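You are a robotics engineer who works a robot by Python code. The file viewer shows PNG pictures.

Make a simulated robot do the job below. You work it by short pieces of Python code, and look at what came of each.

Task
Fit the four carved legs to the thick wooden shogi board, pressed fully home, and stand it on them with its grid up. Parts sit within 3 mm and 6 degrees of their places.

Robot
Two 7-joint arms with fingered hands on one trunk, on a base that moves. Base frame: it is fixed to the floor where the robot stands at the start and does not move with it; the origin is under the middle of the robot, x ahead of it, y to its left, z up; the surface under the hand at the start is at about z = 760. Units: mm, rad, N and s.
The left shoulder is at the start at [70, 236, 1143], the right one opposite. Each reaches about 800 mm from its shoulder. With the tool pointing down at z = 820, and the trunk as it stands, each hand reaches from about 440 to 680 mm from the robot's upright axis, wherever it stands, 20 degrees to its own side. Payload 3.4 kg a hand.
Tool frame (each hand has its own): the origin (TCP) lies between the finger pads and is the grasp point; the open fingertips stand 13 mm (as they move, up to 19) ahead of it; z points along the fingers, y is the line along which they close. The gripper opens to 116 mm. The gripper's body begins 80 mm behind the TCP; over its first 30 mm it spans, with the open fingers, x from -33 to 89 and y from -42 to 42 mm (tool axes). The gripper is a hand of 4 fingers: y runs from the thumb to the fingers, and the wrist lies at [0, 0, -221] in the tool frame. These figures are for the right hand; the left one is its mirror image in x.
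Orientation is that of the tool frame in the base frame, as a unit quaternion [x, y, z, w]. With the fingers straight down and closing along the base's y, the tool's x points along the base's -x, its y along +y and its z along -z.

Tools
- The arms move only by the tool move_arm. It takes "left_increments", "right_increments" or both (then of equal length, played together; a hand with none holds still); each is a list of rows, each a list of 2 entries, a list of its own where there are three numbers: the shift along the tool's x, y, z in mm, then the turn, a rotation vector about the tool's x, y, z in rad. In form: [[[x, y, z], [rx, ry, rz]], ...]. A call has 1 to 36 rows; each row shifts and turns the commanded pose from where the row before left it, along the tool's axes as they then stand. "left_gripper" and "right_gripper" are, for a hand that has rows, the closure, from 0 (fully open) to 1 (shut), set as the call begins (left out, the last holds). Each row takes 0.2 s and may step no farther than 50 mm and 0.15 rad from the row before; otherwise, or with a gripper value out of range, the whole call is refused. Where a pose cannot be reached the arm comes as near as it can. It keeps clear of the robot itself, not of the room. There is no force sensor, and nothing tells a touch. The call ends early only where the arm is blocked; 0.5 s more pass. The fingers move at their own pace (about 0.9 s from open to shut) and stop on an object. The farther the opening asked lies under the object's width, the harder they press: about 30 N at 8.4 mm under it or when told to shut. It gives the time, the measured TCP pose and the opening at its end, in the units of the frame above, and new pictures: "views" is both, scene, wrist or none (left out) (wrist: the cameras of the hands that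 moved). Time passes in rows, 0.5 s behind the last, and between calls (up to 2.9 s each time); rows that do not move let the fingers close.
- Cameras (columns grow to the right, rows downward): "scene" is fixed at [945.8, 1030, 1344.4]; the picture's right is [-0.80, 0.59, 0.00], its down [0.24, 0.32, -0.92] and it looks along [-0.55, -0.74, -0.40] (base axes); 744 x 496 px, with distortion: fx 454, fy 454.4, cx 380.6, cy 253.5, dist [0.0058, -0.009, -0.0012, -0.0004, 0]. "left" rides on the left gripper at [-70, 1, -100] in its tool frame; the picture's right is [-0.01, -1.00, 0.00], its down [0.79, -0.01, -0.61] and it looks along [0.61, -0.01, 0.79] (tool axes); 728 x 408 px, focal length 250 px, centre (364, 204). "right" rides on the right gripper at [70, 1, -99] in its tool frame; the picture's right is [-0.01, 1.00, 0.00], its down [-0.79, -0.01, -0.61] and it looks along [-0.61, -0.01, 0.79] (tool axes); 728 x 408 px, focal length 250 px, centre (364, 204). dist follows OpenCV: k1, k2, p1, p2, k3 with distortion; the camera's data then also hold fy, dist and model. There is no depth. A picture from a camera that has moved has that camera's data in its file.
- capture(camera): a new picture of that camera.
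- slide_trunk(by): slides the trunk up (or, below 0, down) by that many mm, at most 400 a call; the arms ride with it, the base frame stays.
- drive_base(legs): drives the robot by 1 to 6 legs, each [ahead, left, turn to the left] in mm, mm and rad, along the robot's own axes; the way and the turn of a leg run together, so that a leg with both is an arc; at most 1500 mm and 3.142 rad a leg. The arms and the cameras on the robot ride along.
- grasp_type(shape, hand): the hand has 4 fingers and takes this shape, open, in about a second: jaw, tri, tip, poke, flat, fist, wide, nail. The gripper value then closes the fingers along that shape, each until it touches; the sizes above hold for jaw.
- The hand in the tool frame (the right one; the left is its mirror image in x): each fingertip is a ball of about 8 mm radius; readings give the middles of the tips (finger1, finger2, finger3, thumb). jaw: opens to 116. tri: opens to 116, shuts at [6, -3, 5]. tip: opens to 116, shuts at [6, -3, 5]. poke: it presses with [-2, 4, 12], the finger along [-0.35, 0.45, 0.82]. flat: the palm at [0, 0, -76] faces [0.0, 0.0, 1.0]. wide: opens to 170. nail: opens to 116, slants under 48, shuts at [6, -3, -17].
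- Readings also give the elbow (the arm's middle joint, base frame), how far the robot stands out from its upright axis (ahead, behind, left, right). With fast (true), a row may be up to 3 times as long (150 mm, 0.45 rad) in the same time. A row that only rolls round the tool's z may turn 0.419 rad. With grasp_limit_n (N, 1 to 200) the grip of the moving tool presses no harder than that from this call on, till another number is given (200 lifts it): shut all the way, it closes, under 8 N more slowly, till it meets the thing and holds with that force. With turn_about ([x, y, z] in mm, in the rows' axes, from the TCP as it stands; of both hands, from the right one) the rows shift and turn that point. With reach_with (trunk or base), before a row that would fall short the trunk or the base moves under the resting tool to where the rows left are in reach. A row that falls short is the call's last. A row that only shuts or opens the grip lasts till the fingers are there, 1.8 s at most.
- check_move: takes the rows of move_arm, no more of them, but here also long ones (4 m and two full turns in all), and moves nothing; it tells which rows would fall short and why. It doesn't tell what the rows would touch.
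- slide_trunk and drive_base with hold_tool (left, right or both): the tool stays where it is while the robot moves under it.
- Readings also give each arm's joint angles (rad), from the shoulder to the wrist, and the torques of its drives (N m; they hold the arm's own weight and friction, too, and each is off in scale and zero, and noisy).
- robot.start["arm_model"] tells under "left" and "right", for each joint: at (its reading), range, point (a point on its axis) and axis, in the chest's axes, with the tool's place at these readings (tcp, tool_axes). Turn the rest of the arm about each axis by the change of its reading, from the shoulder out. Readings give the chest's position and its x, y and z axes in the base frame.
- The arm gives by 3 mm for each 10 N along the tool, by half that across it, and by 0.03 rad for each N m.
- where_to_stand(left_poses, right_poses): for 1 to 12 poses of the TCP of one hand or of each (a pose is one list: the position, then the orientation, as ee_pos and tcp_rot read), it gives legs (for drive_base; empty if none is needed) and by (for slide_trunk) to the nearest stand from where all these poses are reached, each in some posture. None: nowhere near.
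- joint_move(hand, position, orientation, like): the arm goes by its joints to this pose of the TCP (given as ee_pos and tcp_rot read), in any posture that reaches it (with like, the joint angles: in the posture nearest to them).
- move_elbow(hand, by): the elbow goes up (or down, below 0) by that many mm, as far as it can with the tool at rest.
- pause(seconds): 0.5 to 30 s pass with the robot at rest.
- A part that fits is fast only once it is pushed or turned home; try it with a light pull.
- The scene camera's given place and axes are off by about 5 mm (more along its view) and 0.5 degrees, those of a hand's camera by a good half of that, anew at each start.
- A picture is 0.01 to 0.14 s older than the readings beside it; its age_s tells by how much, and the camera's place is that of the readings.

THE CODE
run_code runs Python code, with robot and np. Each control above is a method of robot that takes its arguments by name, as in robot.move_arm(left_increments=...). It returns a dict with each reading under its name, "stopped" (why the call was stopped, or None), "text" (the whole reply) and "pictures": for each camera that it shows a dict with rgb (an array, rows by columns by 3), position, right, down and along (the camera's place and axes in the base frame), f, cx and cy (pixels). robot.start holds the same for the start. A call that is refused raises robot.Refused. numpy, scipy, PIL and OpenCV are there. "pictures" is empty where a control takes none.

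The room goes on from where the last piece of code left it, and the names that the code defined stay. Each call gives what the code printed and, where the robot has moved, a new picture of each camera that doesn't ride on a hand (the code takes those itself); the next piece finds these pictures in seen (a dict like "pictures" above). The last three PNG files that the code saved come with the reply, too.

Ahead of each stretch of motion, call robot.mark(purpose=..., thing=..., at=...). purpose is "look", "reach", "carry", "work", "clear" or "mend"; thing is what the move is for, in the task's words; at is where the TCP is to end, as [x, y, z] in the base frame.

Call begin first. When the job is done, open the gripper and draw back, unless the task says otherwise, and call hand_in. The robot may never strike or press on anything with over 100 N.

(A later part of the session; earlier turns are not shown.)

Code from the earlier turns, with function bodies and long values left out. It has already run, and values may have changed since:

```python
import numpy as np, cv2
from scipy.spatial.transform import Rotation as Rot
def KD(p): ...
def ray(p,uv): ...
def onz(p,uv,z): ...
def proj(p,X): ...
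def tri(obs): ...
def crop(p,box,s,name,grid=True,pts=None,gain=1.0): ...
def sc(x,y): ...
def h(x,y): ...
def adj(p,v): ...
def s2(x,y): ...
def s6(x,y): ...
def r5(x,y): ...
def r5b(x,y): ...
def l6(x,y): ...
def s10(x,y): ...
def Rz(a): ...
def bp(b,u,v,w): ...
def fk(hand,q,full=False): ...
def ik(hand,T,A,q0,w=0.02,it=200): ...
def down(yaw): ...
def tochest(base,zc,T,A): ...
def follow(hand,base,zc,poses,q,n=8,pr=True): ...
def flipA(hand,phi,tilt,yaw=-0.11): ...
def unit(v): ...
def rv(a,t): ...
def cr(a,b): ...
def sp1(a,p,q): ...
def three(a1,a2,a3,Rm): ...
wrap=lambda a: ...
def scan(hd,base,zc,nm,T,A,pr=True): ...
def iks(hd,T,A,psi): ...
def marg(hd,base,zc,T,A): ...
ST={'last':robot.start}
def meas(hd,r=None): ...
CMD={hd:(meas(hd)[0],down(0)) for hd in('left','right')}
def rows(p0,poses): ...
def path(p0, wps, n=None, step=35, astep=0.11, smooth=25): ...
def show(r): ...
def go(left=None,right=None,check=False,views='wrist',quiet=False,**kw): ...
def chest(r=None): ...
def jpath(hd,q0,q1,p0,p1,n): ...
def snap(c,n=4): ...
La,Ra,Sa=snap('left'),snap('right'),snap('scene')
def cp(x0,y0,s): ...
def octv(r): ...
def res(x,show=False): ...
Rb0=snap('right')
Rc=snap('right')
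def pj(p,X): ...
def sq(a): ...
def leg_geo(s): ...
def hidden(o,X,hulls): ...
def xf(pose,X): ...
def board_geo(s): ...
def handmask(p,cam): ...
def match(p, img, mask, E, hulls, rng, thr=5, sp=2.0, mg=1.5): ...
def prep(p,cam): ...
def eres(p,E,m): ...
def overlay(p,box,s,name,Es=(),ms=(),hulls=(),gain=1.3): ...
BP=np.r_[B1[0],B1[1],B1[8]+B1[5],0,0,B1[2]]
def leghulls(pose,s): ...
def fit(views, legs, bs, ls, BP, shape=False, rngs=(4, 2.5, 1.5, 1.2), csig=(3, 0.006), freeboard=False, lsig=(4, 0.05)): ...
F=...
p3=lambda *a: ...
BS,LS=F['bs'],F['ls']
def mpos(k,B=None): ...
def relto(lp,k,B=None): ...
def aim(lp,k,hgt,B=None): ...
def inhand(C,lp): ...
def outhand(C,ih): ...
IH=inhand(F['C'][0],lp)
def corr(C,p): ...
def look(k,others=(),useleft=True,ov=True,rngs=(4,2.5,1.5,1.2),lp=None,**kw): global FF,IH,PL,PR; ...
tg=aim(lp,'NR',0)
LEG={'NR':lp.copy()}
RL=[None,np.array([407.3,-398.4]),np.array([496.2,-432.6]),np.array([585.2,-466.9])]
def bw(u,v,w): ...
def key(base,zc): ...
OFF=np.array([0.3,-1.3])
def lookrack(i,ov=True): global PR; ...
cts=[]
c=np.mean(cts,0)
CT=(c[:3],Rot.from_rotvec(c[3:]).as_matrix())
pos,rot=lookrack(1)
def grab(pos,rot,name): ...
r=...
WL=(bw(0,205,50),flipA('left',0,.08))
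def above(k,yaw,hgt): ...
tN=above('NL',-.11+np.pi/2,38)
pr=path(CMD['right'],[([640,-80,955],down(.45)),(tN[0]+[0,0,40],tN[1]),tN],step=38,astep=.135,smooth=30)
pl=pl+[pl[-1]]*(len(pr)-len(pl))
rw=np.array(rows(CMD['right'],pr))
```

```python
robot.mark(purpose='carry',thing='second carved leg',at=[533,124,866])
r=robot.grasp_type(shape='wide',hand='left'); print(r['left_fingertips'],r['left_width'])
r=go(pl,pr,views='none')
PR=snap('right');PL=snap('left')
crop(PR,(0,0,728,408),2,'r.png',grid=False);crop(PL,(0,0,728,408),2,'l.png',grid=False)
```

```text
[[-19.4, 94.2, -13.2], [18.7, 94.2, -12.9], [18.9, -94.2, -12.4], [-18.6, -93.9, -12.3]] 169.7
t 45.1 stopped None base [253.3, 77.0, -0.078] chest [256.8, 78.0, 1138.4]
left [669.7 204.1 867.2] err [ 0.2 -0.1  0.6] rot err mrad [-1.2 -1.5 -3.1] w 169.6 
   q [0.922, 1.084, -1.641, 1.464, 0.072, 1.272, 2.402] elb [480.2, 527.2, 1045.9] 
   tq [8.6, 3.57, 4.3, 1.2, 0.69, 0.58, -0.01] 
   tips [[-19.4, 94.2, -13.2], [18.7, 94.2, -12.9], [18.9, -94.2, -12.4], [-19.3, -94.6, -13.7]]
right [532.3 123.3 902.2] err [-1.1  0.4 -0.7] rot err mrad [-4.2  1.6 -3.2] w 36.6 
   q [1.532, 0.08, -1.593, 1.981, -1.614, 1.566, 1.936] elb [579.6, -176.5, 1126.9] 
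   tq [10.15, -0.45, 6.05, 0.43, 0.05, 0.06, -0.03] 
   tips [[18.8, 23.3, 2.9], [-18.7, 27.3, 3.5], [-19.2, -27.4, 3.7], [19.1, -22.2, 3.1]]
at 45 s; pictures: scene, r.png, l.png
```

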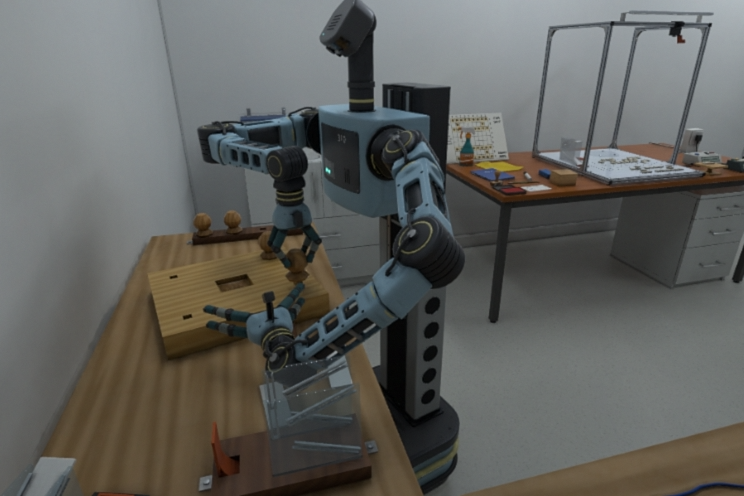

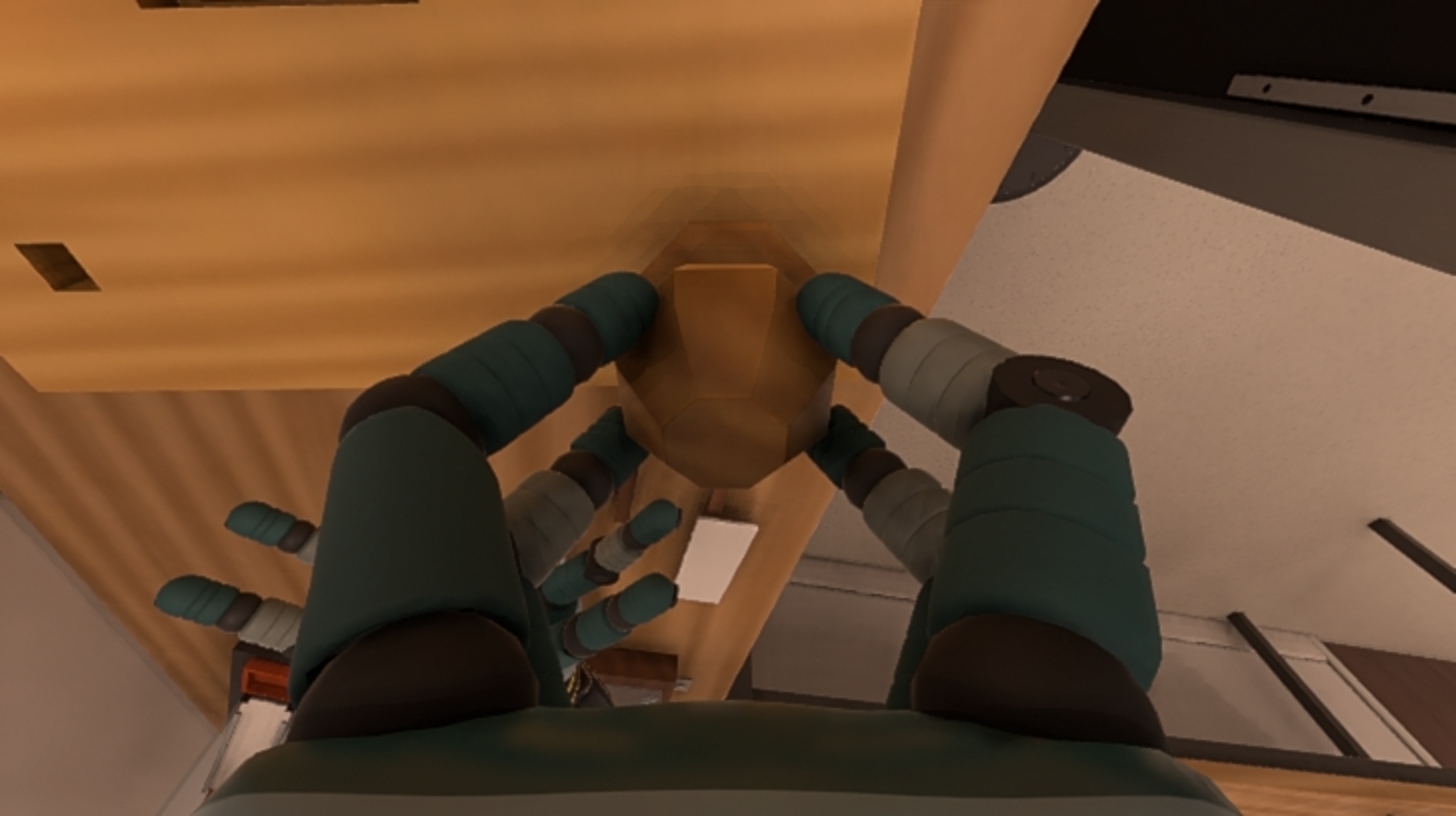

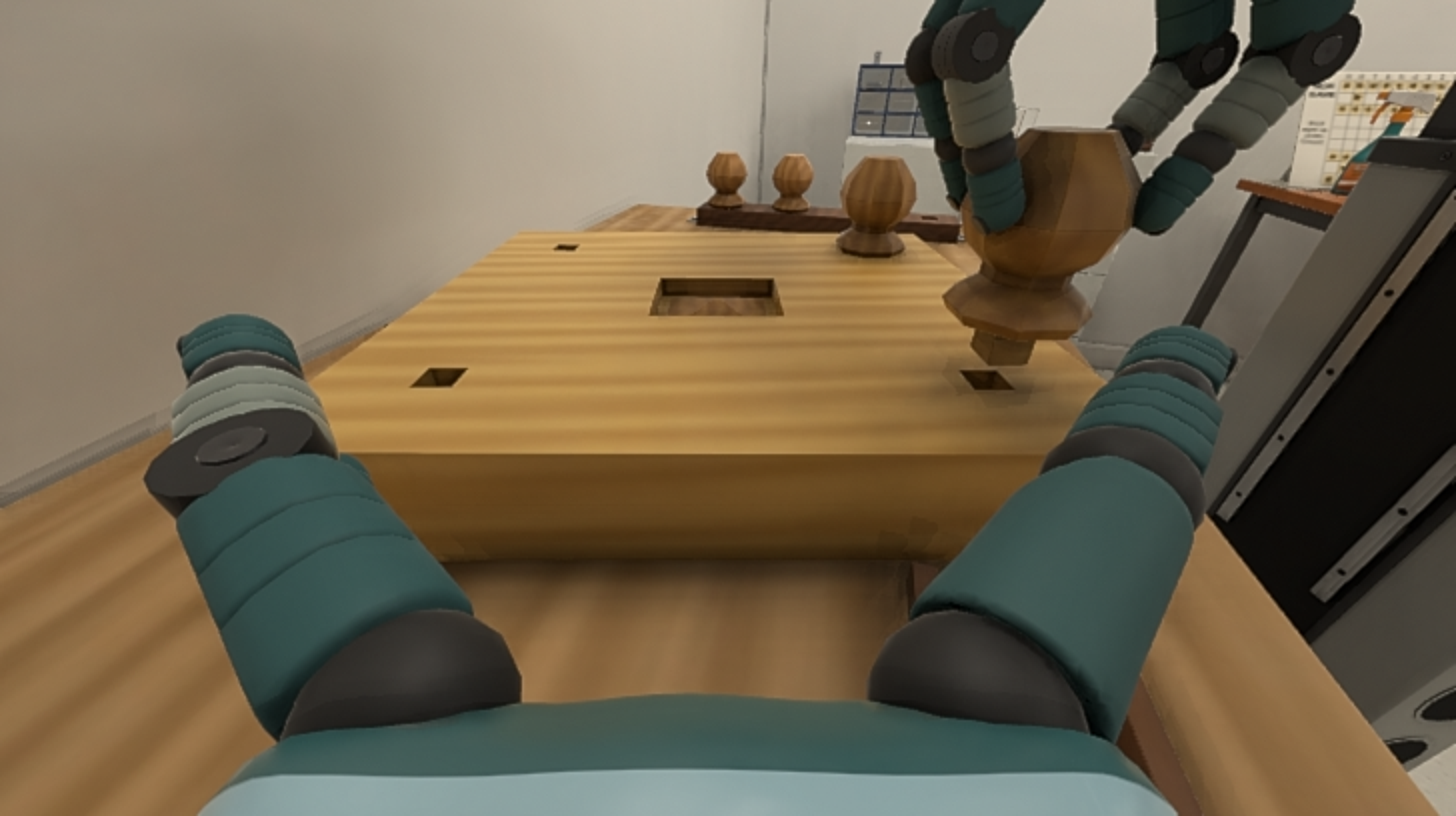

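```python
def camfromtool(p,ct):
    T,A=p['tool']; q=dict(p); q['position']=T+A@ct[0]; M=A@ct[1]; q['right'],q['down'],q['along']=M[:,0],M[:,1],M[:,2]; return q
Cl=FF['C'][1]; T,A=Cl['tool']; CTL=(A.T@(Cl['position']-T),A.T@np.stack([Cl['right'],Cl['down'],Cl['along']],1)); p3(CTL[0])
def look(k,others=(),ov=True,rngs=(7,5,3,2,1.5,1.2),lp=None,**kw):
    global IH,FF,PR,PL,CTL
    PR=prep(snap('right',3),'right'); PL=prep(snap('left',3),'left')
    R_=camfromtool(PR,CT); L_=camfromtool(PL,CTL); l0=outhand(R_,IH) if lp is None else lp
    others=[v for kk,v in LEG.items() if kk!=k]; li=list(range(1+len(others)))
    FF=fit([(R_,li,1),(L_,li,1)],[l0]+list(others),BS,LS,BP,rngs=rngs,**kw)
    lp=FF['lp'][0]; IH=inhand(FF['C'][0],lp)
    c,t,w,n=relto(lp,k,FF['B'])
    p3('collar',c,'tip',t,'rot',w,'sd',FF['sd'][12:15],'rms',FF['rms']); p3('corR',FF['x'][:6],'corL',FF['x'][6:12])
    for kk,q in zip([kk for kk in LEG if kk!=k],FF['lp'][1:]): p3('  ',kk,relto(q,kk)[0])
    T,A=meas('right'); p3('leg in tool',A.T@(lp[:3]-T),Rot.from_matrix(A.T@Rot.from_rotvec(lp[3:]).as_matrix()@np.diag([-1,1,-1])).as_rotvec())
    if ov:
        H=sum([leghulls(q,LS) for q in FF['lp']],[]); Es=[xf(q,leg_geo(LS)[0]) for q in FF['lp']]+[xf(FF['B'],board_geo(BS))]
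        overlay(FF['C'][0],(180,0,550,330),2.5,'r.png',Es,hulls=H)
        Cl=FF['C'][1]; u,v=pj(Cl,mpos(k))[0].astype(int); s=int(np.clip(14000/np.linalg.norm(mpos(k)-Cl['position']),35,110))
        overlay(Cl,(u-s,max(0,v-int(1.7*s)),u+s,v+s//3),900/(2*s),'l.png',Es,hulls=H)
    return lp
IH0=(CT[1].T@(np.array([0,.5,49.8])-CT[0]),CT[1].T@np.diag([-1.,1,-1])); IH=IH0
lp=look('NL')
```

```text
[ -70.646   -3.897 -102.435]
collar [-0.359  1.883 32.106] tip [-0.547  1.722 12.108] rot [-0.008  0.009 -0.003] sd [0.116 0.153 0.087] rms 0.16
corR [ 2.082  1.37  -1.424  0.002 -0.     0.001] corL [ 0.747  0.175  0.781  0.003 -0.002 -0.003]
   NR [ 0.207  1.378 -0.643]
leg in tool [-2.935 -0.714 53.434] [-0.008  0.004 -0.   ]
at 45 s; pictures: r.png, l.png
```

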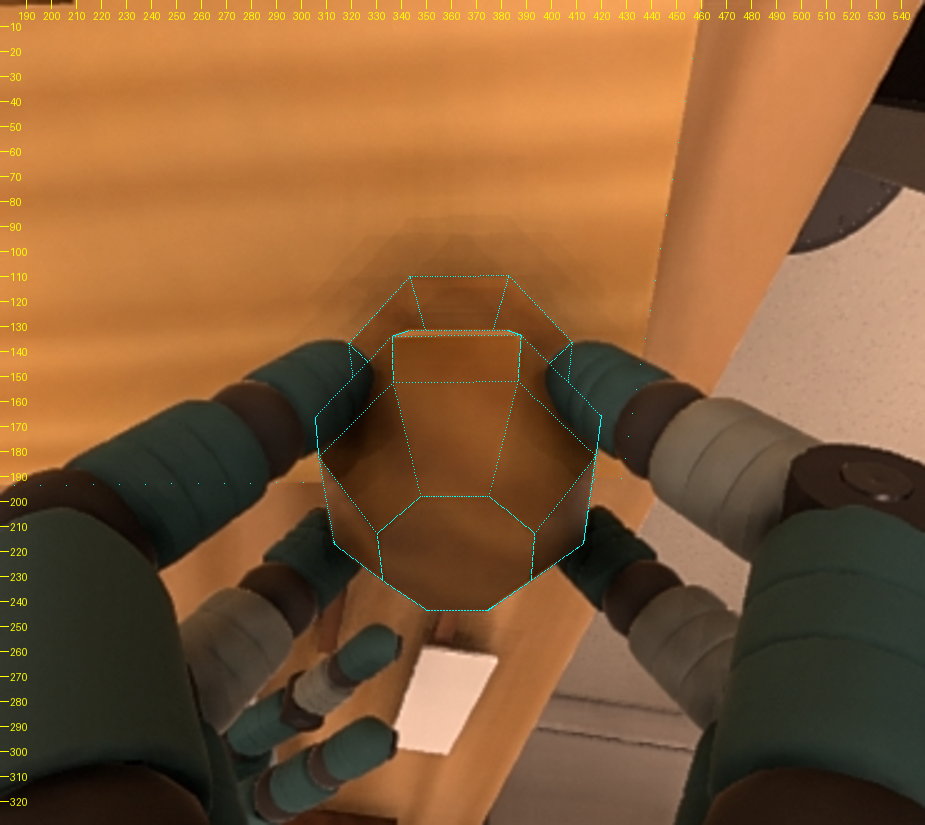

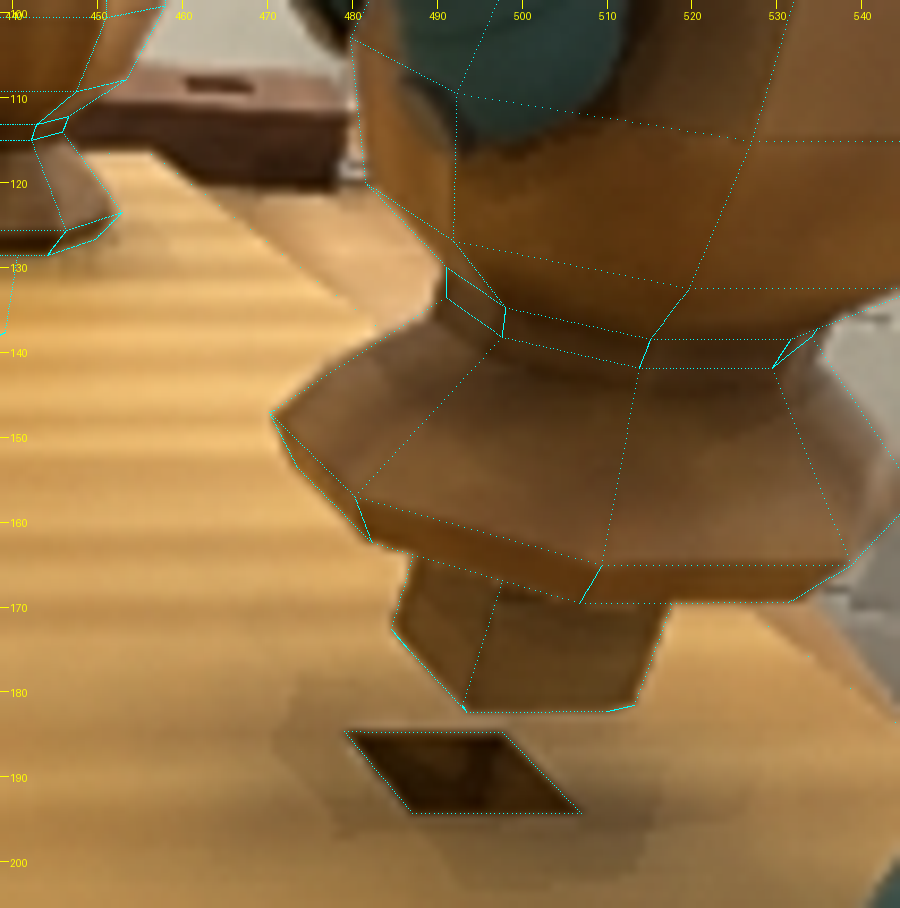

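```python
robot.mark(purpose='work',thing='second carved leg',at=[533,122,868])
r=go(right=[aim(lp,'NL',hh) for hh in(27,23.5,21,18,14,9)],views='none',quiet=True)
lp=look('NL')
```

```text
collar [0.582 0.438 9.298] tip [  0.584   0.504 -10.702] rot [ 0.003 -0.    -0.004] sd [0.13  0.176 0.117] rms 0.13
corR [ 1.1    1.777 -0.69   0.001  0.    -0.002] corL [ 0.379  0.334  0.629  0.001 -0.002 -0.   ]
   NR [ 0.187  1.411 -0.697]
leg in tool [-3.081  0.145 52.872] [-0.01   0.001  0.004]
at 47 s; pictures: scene, r.png, l.png
```

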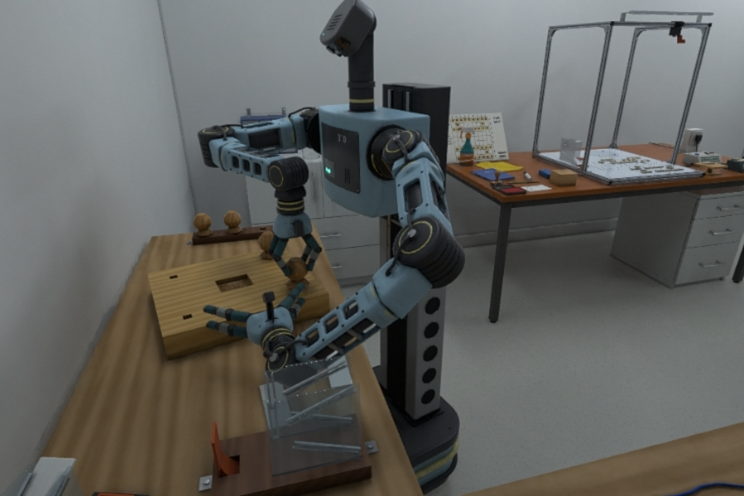

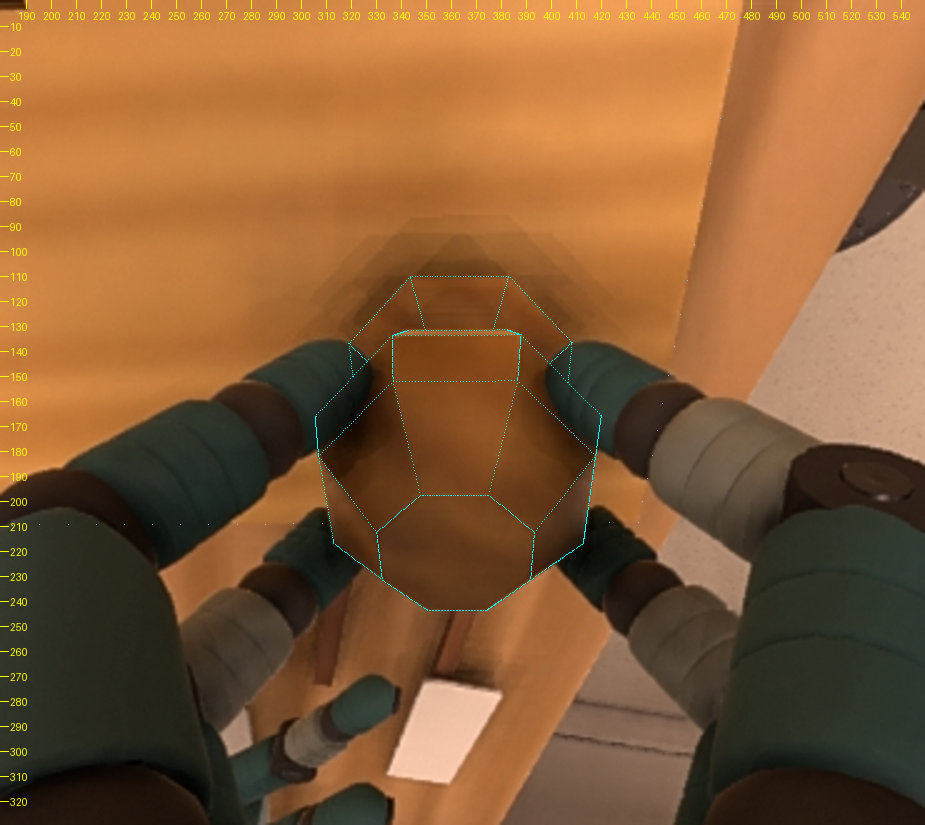

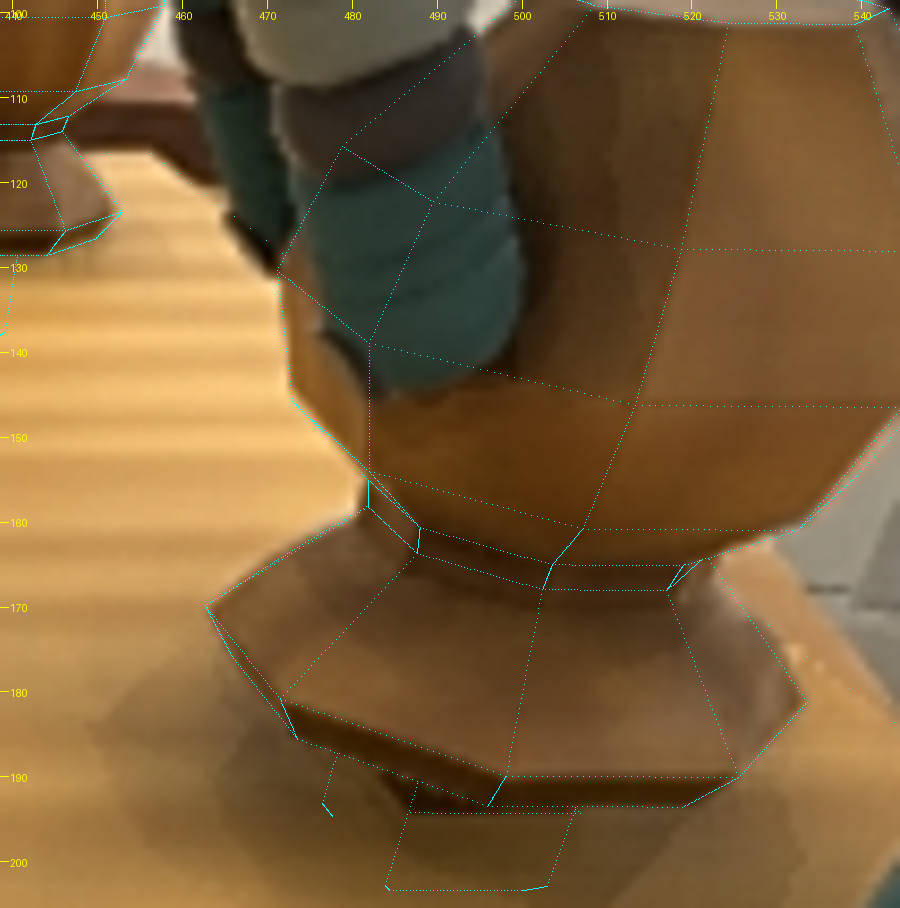

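```python
def press(k,lp,depth=11):
    global tg
    tg=aim(lp,k,0)
    r=go(right=[(tg[0]+[0,0,hh],tg[1]) for hh in(5,1.5,-2,-5,-8,-depth)],views='none',quiet=True)
    print('pressed: err',meas('right')[0]-CMD['right'][0],r['right_joint torques'])
    l=look(k,lp=np.r_[mpos(k)+[0,0,1.],lp[3:]],ov=False,rngs=(4,2.5,1.5,1.2))
    if relto(l,k)[0][2]>1.0: print('NOT HOME'); return l
    r=go(right=[(tg[0]+[0,0,hh],tg[1]) for hh in(-5,-1,2.5)],views='none',quiet=True)
    print('pulled: err',meas('right')[0]-CMD['right'][0],r['right_joint torques'])
    l=look(k,lp=l,rngs=(4,2.5,1.5,1.2)); LEG[k]=l.copy(); return l
print(ST['last']['right_joint torques'], meas('right')[0]-CMD['right'][0])
lp=press('NL',lp)
```

```text
[10.72, 0.11, 5.7, 0.35, -0.36, 0.11, 0.01] [ 0.3  0.4 -1. ]
pressed: err [ 0.3 -0.5 10.1] [4.42, -0.67, -1.53, -0.56, -0.09, -0.47, 0.09]
collar [ 0.058 -0.324 -0.116] tip [  0.122  -0.217 -20.116] rot [ 0.005 -0.003 -0.005] sd [0.141 0.195 0.135] rms 0.157
corR [ 0.856  1.32  -1.676  0.007  0.    -0.001] corL [ 1.096 -0.579  1.354  0.002 -0.002  0.   ]
   NR [ 0.717  2.158 -0.441]
leg in tool [-3.311  0.487 53.096] [-0.012  0.003  0.004]
pulled: err [ 0.4  0.4 -2.6] [12.77, -0.56, 8.52, 0.61, -0.53, 0.31, 0.1]
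collar [ 0.002 -0.198 -0.145] tip [  0.066  -0.092 -20.144] rot [ 0.005 -0.003 -0.005] sd [0.146 0.182 0.137] rms 0.151
corR [ 0.775  1.018 -1.566  0.003 -0.002 -0.001] corL [ 0.626 -0.433  0.974  0.002 -0.003 -0.003]
   NR [0.729 2.232 0.041]
leg in tool [-2.782  0.02  53.908] [-0.002 -0.002  0.01 ]
at 49 s; pictures: scene, r.png, l.png
```

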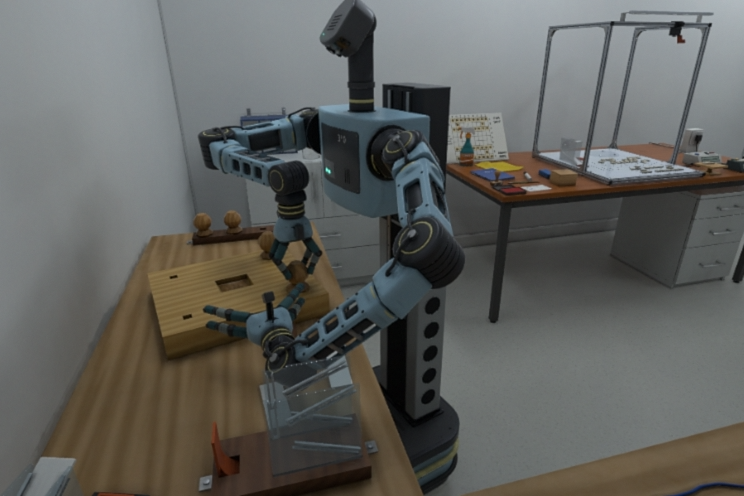

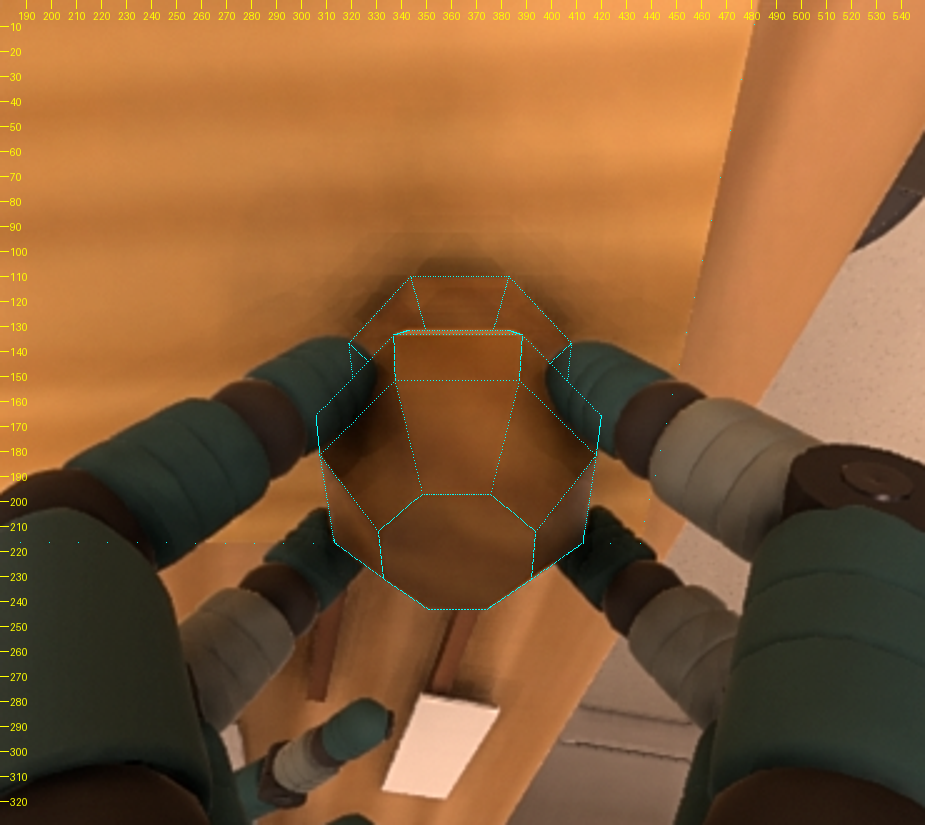

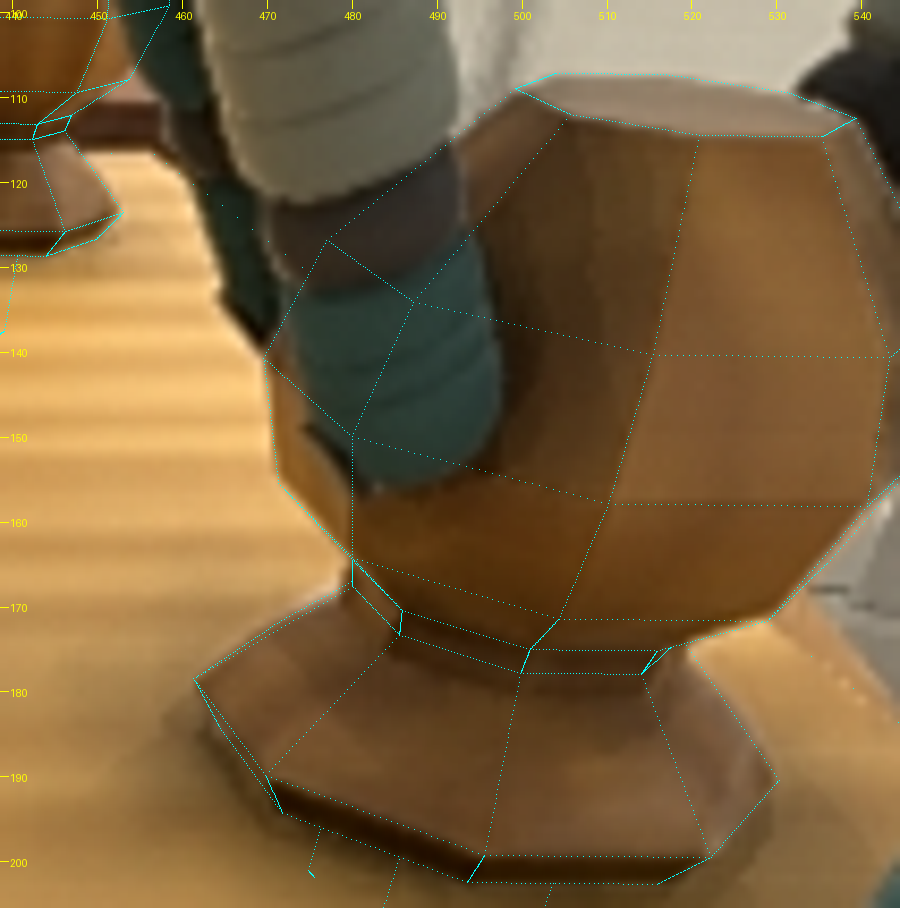

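```python
def release(name):
    robot.mark(purpose='clear',thing=name,at=[float(v) for v in tg[0]+[0,0,65]])
    go(right=[(tg[0]+[0,0,0.5],tg[1])]*2,right_gripper=0.25,views='none',quiet=True)
pr=path((tg[0]+[0,0,0.5],tg[1]),[(tg[0]+[0,0,68],tg[1]),([600,-110,935],down(.5)),([*(RL[2]+OFF),925],down(-.367)),([*(RL[2]+OFF),880],down(-.367))],step=42,astep=.14,smooth=25)
print(len(pr)); rw=np.array(rows(CMD['right'],pr)); print(np.linalg.norm(rw,axis=2).max(0)*[1,100])
c=go(right=pr,check=True)
if 'every row is in reach' in c['text']:
    release('second carved leg')
    robot.mark(purpose='reach',thing='third carved leg',at=[496,-434,832])
    r=go(right=pr,views='none')
    pos,rot=lookrack(2)
```

```text
23
[40.  13.4]
every row is in reach
right fingertips at the last pose, as now bent (base frame): [[485.0, -405.0, 878.0], [522.0, -415.0, 877.0], [503.0, -466.0, 877.0], [468.0, -447.0, 878.0]]
t 56.2 stopped None base [253.3, 77.0, -0.078] chest [255.5, 76.2, 1135.3]
left [669.9 203.1 867.4] err [ 0.4 -1.1  0.8] rot err mrad [-0.3 -2.5 -4. ] w 169.8 
   q [0.949, 1.087, -1.67, 1.47, 0.086, 1.272, 2.4] elb [480.3, 526.8, 1042.4] 
   tq [8.39, 3.45, 4.8, 0.59, 0.58, 0.55, -0.08] 
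   tips [[-19.4, 94.2, -13.2], [18.7, 94.2, -12.9], [18.9, -94.2, -12.4], [-19.3, -94.6, -13.7]]
right [ 494.1 -432.   881. ] err [-2.4  1.9  1. ] rot err mrad [-2.7 -3.6 -5. ] w 85.2 
   q [1.449, 2.026, -1.593, 2.138, -1.6, 1.426, 1.977] elb [191.9, -413.5, 1147.2] 
   tq [1.48, 1.57, 5.51, 0.39, 0.0, 0.07, 0.02] 
   tips [[19.7, 51.9, 3.6], [-19.5, 52.1, 5.1], [-19.1, -52.1, 3.8], [19.3, -50.2, 4.8]]
leg in tool [-0.459  3.005 96.255] [-0.001  0.006 -0.006] rms 0.139
at 56 s; pictures: scene, r.png
```

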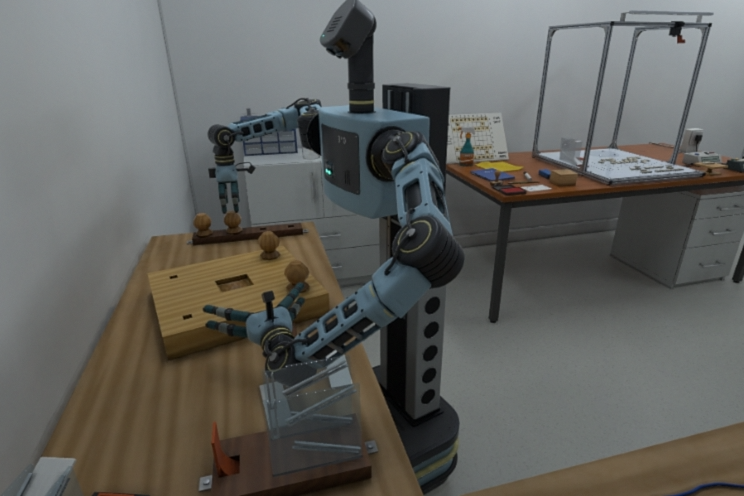

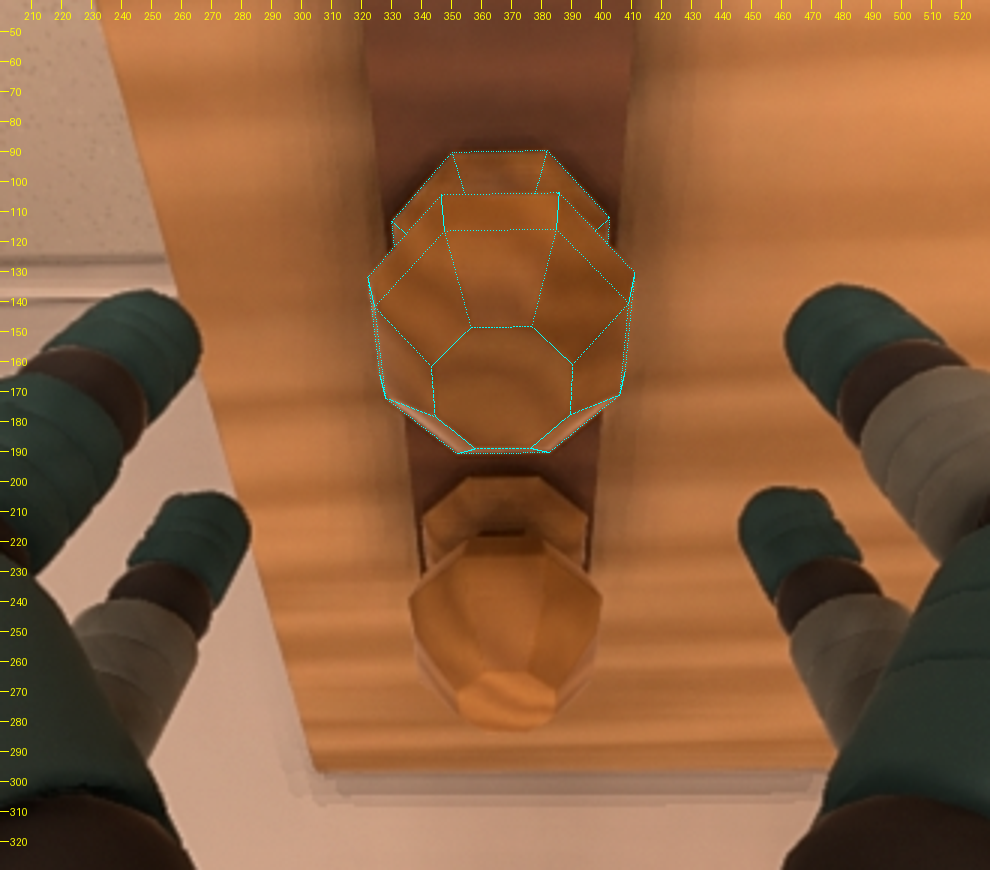

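```python
r=grab(pos+[0,0,1.5],rot,'third carved leg')
def carry(k,name,via):
    global IH
    T,A=CMD['right']; tN=above(k,-.11,38)
    pr=path(CMD['right'],[(T+[0,0,85],A)]+via+[(tN[0]+[0,0,25],tN[1]),tN],step=42,smooth=25)
    c=go(right=pr,check=True)
    if 'every row is in reach' not in c['text']: return
    robot.mark(purpose='carry',thing=name,at=[float(v) for v in tN[0]-[0,0,38]])
    go(right=pr,views='none'); IH=IH0
    return look(k)
if 33<r['right_width']<45:
    lp=carry('FL','third carved leg',[([650,-170,935],down(-.24))])
```

```text
39.4 [[18.8, 26.5, 4.5], [-19.0, 28.0, 4.3], [-18.5, -27.4, 4.5], [20.8, -23.2, 2.9]]
every row is in reach
right fingertips at the last pose, as now bent (base frame): [[769.0, 122.0, 898.0], [807.0, 120.0, 898.0], [801.0, 65.0, 898.0], [762.0, 74.0, 899.0]]
t 65.6 stopped None base [253.3, 77.0, -0.078] chest [255.9, 77.8, 1141.7]
left [668.9 205.1 867.2] err [-0.6  0.9  0.6] rot err mrad [-1.2 -1.6 -7.1] w 169.8 
   q [0.942, 1.077, -1.677, 1.456, 0.087, 1.276, 2.386] elb [482.8, 522.3, 1050.4] 
   tq [8.03, 3.41, 4.74, 1.42, 0.67, 0.62, -0.08] 
   tips [[-18.4, 94.4, -12.9], [18.9, 94.9, -14.4], [19.0, -94.5, -14.3], [-19.3, -94.6, -13.7]]
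right [783.7  93.3 903.1] err [-0.7 -1.5  0.2] rot err mrad [-3.9  2.2 -0.1] w 37.9 
   q [1.513, -0.084, -1.529, 0.929, -1.646, 1.574, 2.615] elb [576.8, -133.0, 1127.5] 
   tq [14.64, -0.51, 4.68, 0.38, 0.04, 0.05, -0.03] 
   tips [[19.4, 26.0, 4.3], [-19.1, 27.5, 3.8], [-19.3, -26.6, 3.4], [20.8, -23.2, 2.9]]
collar [ 0.979 -1.727 35.586] tip [ 0.876 -1.778 15.586] rot [-0.003  0.005 -0.001] sd [0.172 0.136 0.088] rms 0.173
corR [ 1.355 -0.212 -0.841  0.002 -0.003  0.001] corL [ 0.461 -0.345  1.312  0.004 -0.004  0.003]
   NR [ 0.153  1.222 -0.661]
   NL [-0.222  0.416 -0.141]
leg in tool [-1.973  1.643 50.858] [-0.002  0.003  0.   ]
at 66 s; pictures: scene, r.png, l.png
```

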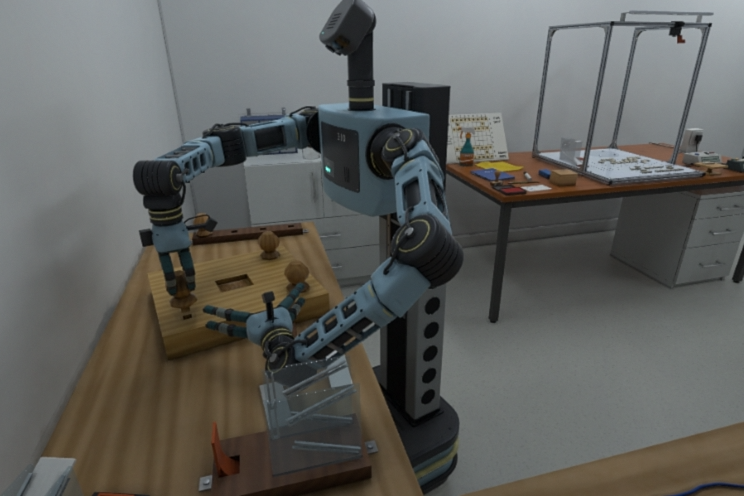

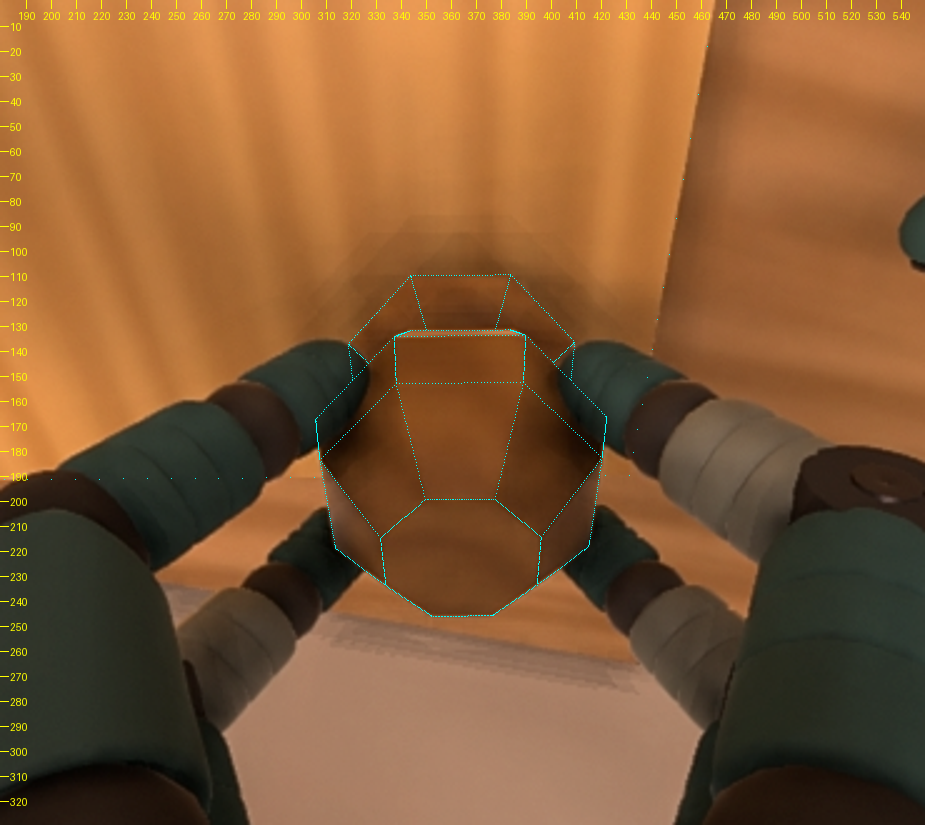

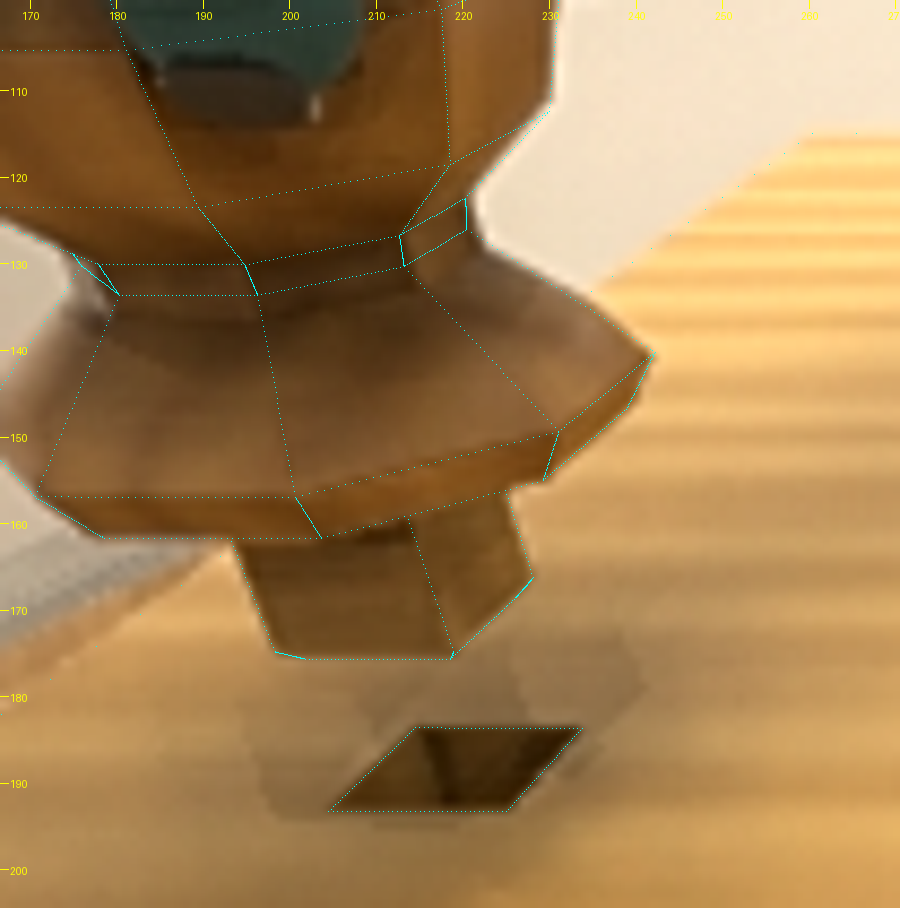

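```python
def insert(k,name,lp):
    robot.mark(purpose='work',thing=name,at=[float(v) for v in aim(lp,k,0)[0]])
    go(right=[aim(lp,k,hh) for hh in(29,24,21,18,14,9)],views='none',quiet=True)
    l=look(k,ov=False); print(ST['last']['right_joint torques'], meas('right')[0]-CMD['right'][0])
    c=relto(l,k)[0]
    if c[2]>12: print('NOT IN'); return l
    return press(k,l)
lp=insert('FL','third carved leg',lp)
```

```text
collar [0.041 0.251 8.389] tip [ -0.054   0.23  -11.611] rot [-0.001  0.005 -0.003] sd [0.229 0.106 0.077] rms 0.176
corR [ 0.63  -0.865 -0.425 -0.     0.001  0.003] corL [ 1.481 -0.481  0.959  0.003 -0.004 -0.002]
   NR [-0.083  1.056 -0.778]
   NL [ 0.043  0.203 -0.301]
leg in tool [-0.532  0.771 50.767] [-0.001  0.011  0.   ]
[14.77, -0.58, 4.7, 0.28, -0.38, -0.35, 0.0] [ 0.8 -0.6 -0.6]
pressed: err [-1.  -0.6  9.6] [4.35, -1.99, 0.13, 0.26, 0.23, -1.16, 0.09]
collar [-0.42   0.144  0.154] tip [ -0.49    0.206 -19.846] rot [ 0.003  0.003 -0.002] sd [0.255 0.119 0.084] rms 0.168
corR [ 2.078 -0.605  0.146  0.     0.001  0.004] corL [ 2.319 -0.663  2.202  0.002 -0.003 -0.004]
   NR [ 0.039  0.487 -0.495]
   NL [ 0.068  0.272 -0.325]
leg in tool [-1.831  1.177 49.823] [-0.004  0.016 -0.001]
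pulled: err [ 0.7 -0.9 -3.3] [18.91, -0.82, 6.76, 0.36, -0.51, -1.26, 0.17]
collar [-0.541 -0.074  0.244] tip [ -0.633  -0.077 -19.756] rot [-0.     0.005 -0.002] sd [0.241 0.113 0.083] rms 0.169
corR [ 0.345 -0.258  0.098  0.001 -0.001  0.001] corL [ 0.722  0.776  2.341  0.002 -0.003  0.   ]
   NR [ 0.1    1.127 -0.684]
   NL [-0.062  0.187 -0.266]
leg in tool [-0.184  1.177 50.309] [-0.003  0.013  0.006]
at 70 s; pictures: scene, r.png, l.png
```

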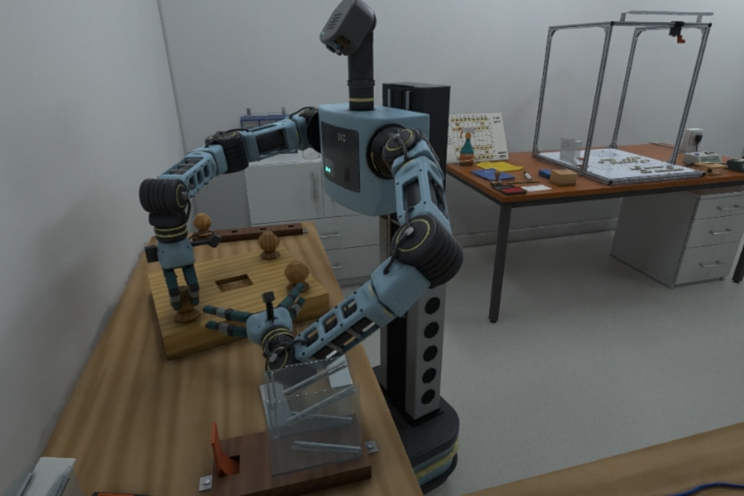

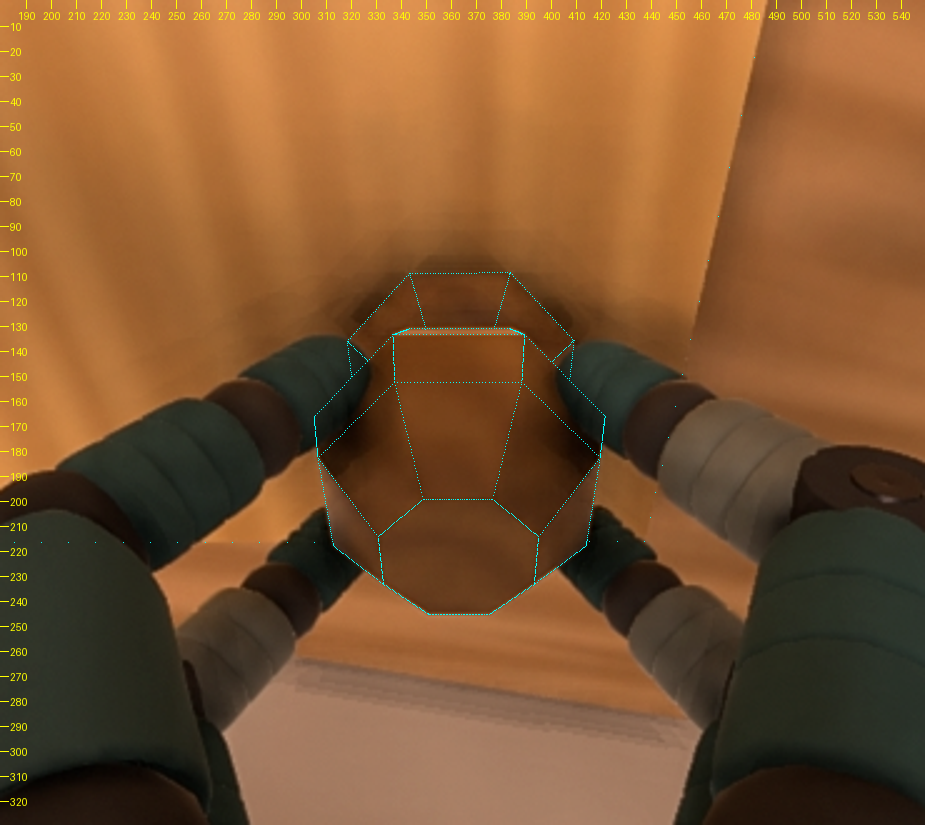

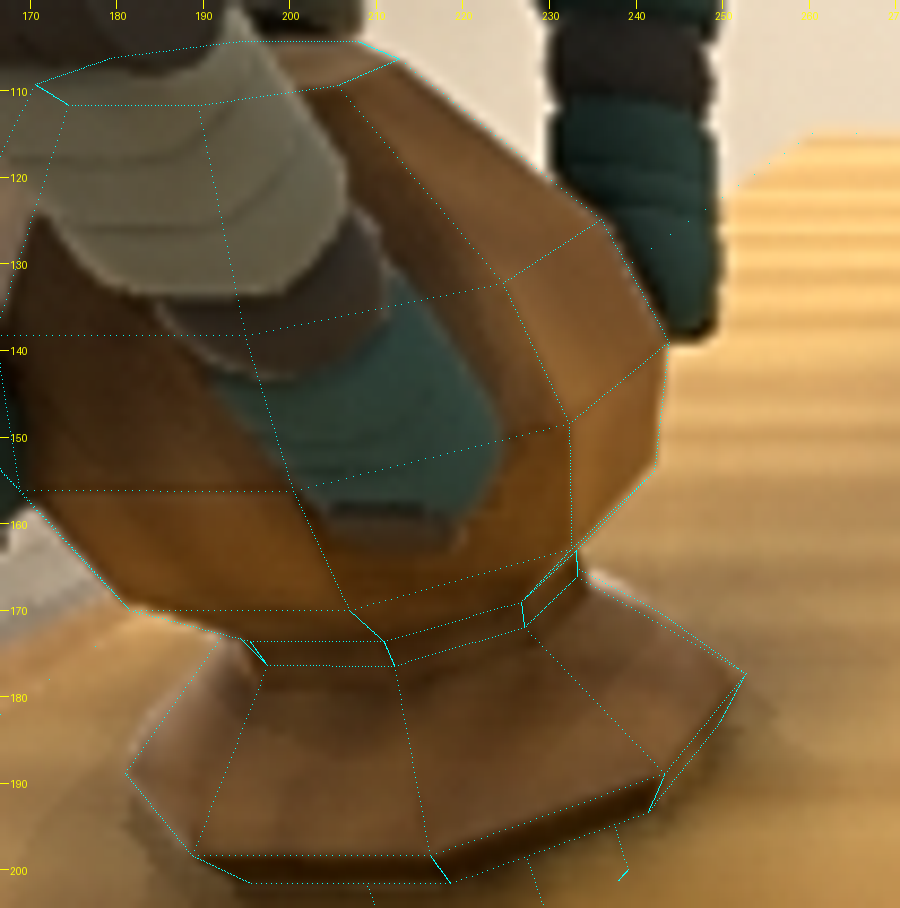

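```python
OFF=np.array([1.5,0.])
pr=path((tg[0]+[0,0,0.5],tg[1]),[(tg[0]+[0,0,68],tg[1]),([*(RL[3]+OFF),925],down(-.367)),([*(RL[3]+OFF),880],down(-.367))],step=44,astep=.14,smooth=25)
c=go(right=pr,check=True)
if 'every row is in reach' in c['text']:
    release('third carved leg')
    robot.mark(purpose='reach',thing='fourth carved leg',at=[586,-467,832])
    r=go(right=pr,views='none',quiet=True)
    pos,rot=lookrack(3,ov=False)
    if np.abs(pos[:2]).max()<7 and abs(pos[2]-96)<6:
        r=grab(pos+[0,0,1.5],rot,'fourth carved leg')
        if 33<r['right_width']<45: lp=carry('FR','fourth carved leg',[])
```

```text
every row is in reach
right fingertips at the last pose, as now bent (base frame): [[576.0, -437.0, 877.0], [612.0, -449.0, 877.0], [593.0, -499.0, 878.0], [558.0, -481.0, 879.0]]
leg in tool [ 0.274  1.658 96.521] [-0.006  0.003 -0.005] rms 0.123
39.1 [[18.0, 24.9, 4.3], [-19.2, 28.7, 4.2], [-18.9, -27.3, 4.1], [20.1, -24.1, 3.1]]
every row is in reach
right fingertips at the last pose, as now bent (base frame): [[744.0, -98.0, 899.0], [782.0, -100.0, 899.0], [776.0, -154.0, 899.0], [737.0, -147.0, 900.0]]
t 84.4 stopped None base [253.3, 77.0, -0.078] chest [256.7, 76.9, 1141.8]
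left [669.9 204.5 867. ] err [0.4 0.3 0.4] rot err mrad [ 0.8 -1.5 -1.1] w 170.1 
   q [0.934, 1.079, -1.665, 1.454, 0.082, 1.278, 2.389] elb [482.0, 525.4, 1043.3] 
   tq [7.83, 3.54, 4.52, 1.33, 0.57, 0.54, -0.04] 
   tips [[-18.7, 95.2, -14.0], [19.6, 94.8, -13.7], [18.9, -94.8, -13.5], [-19.3, -94.6, -13.7]]
right [ 759.9 -125.6  902.6] err [-0.4 -0.9 -0.3] rot err mrad [-4.2 -3.8 -8.1] w 38.1 
   q [1.492, 0.654, -1.508, 1.546, -1.642, 1.581, 2.501] elb [526.3, -325.0, 1125.9] 
   tq [13.83, 0.06, 5.97, 0.6, 0.03, 0.03, -0.03] 
   tips [[19.0, 24.4, 3.6], [-19.0, 27.2, 3.3], [-18.9, -27.3, 4.1], [19.7, -22.6, 3.1]]
collar [ 1.365 -2.121 36.204] tip [ 1.285 -2.111 16.204] rot [ 0.     0.004 -0.022] sd [0.203 0.149 0.164] rms 0.184
corR [ 1.749 -1.435  0.325  0.002  0.    -0.   ] corL [ 0.361 -0.51   1.015  0.002 -0.002 -0.003]
   NR [ 0.53   1.006 -0.697]
   NL [ 0.168  0.039 -0.262]
   FL [-0.212  0.043  0.042]
leg in tool [-1.787  0.592 49.755] [-0.004  0.008  0.013]
at 84 s; pictures: scene, r.png, l.png
```

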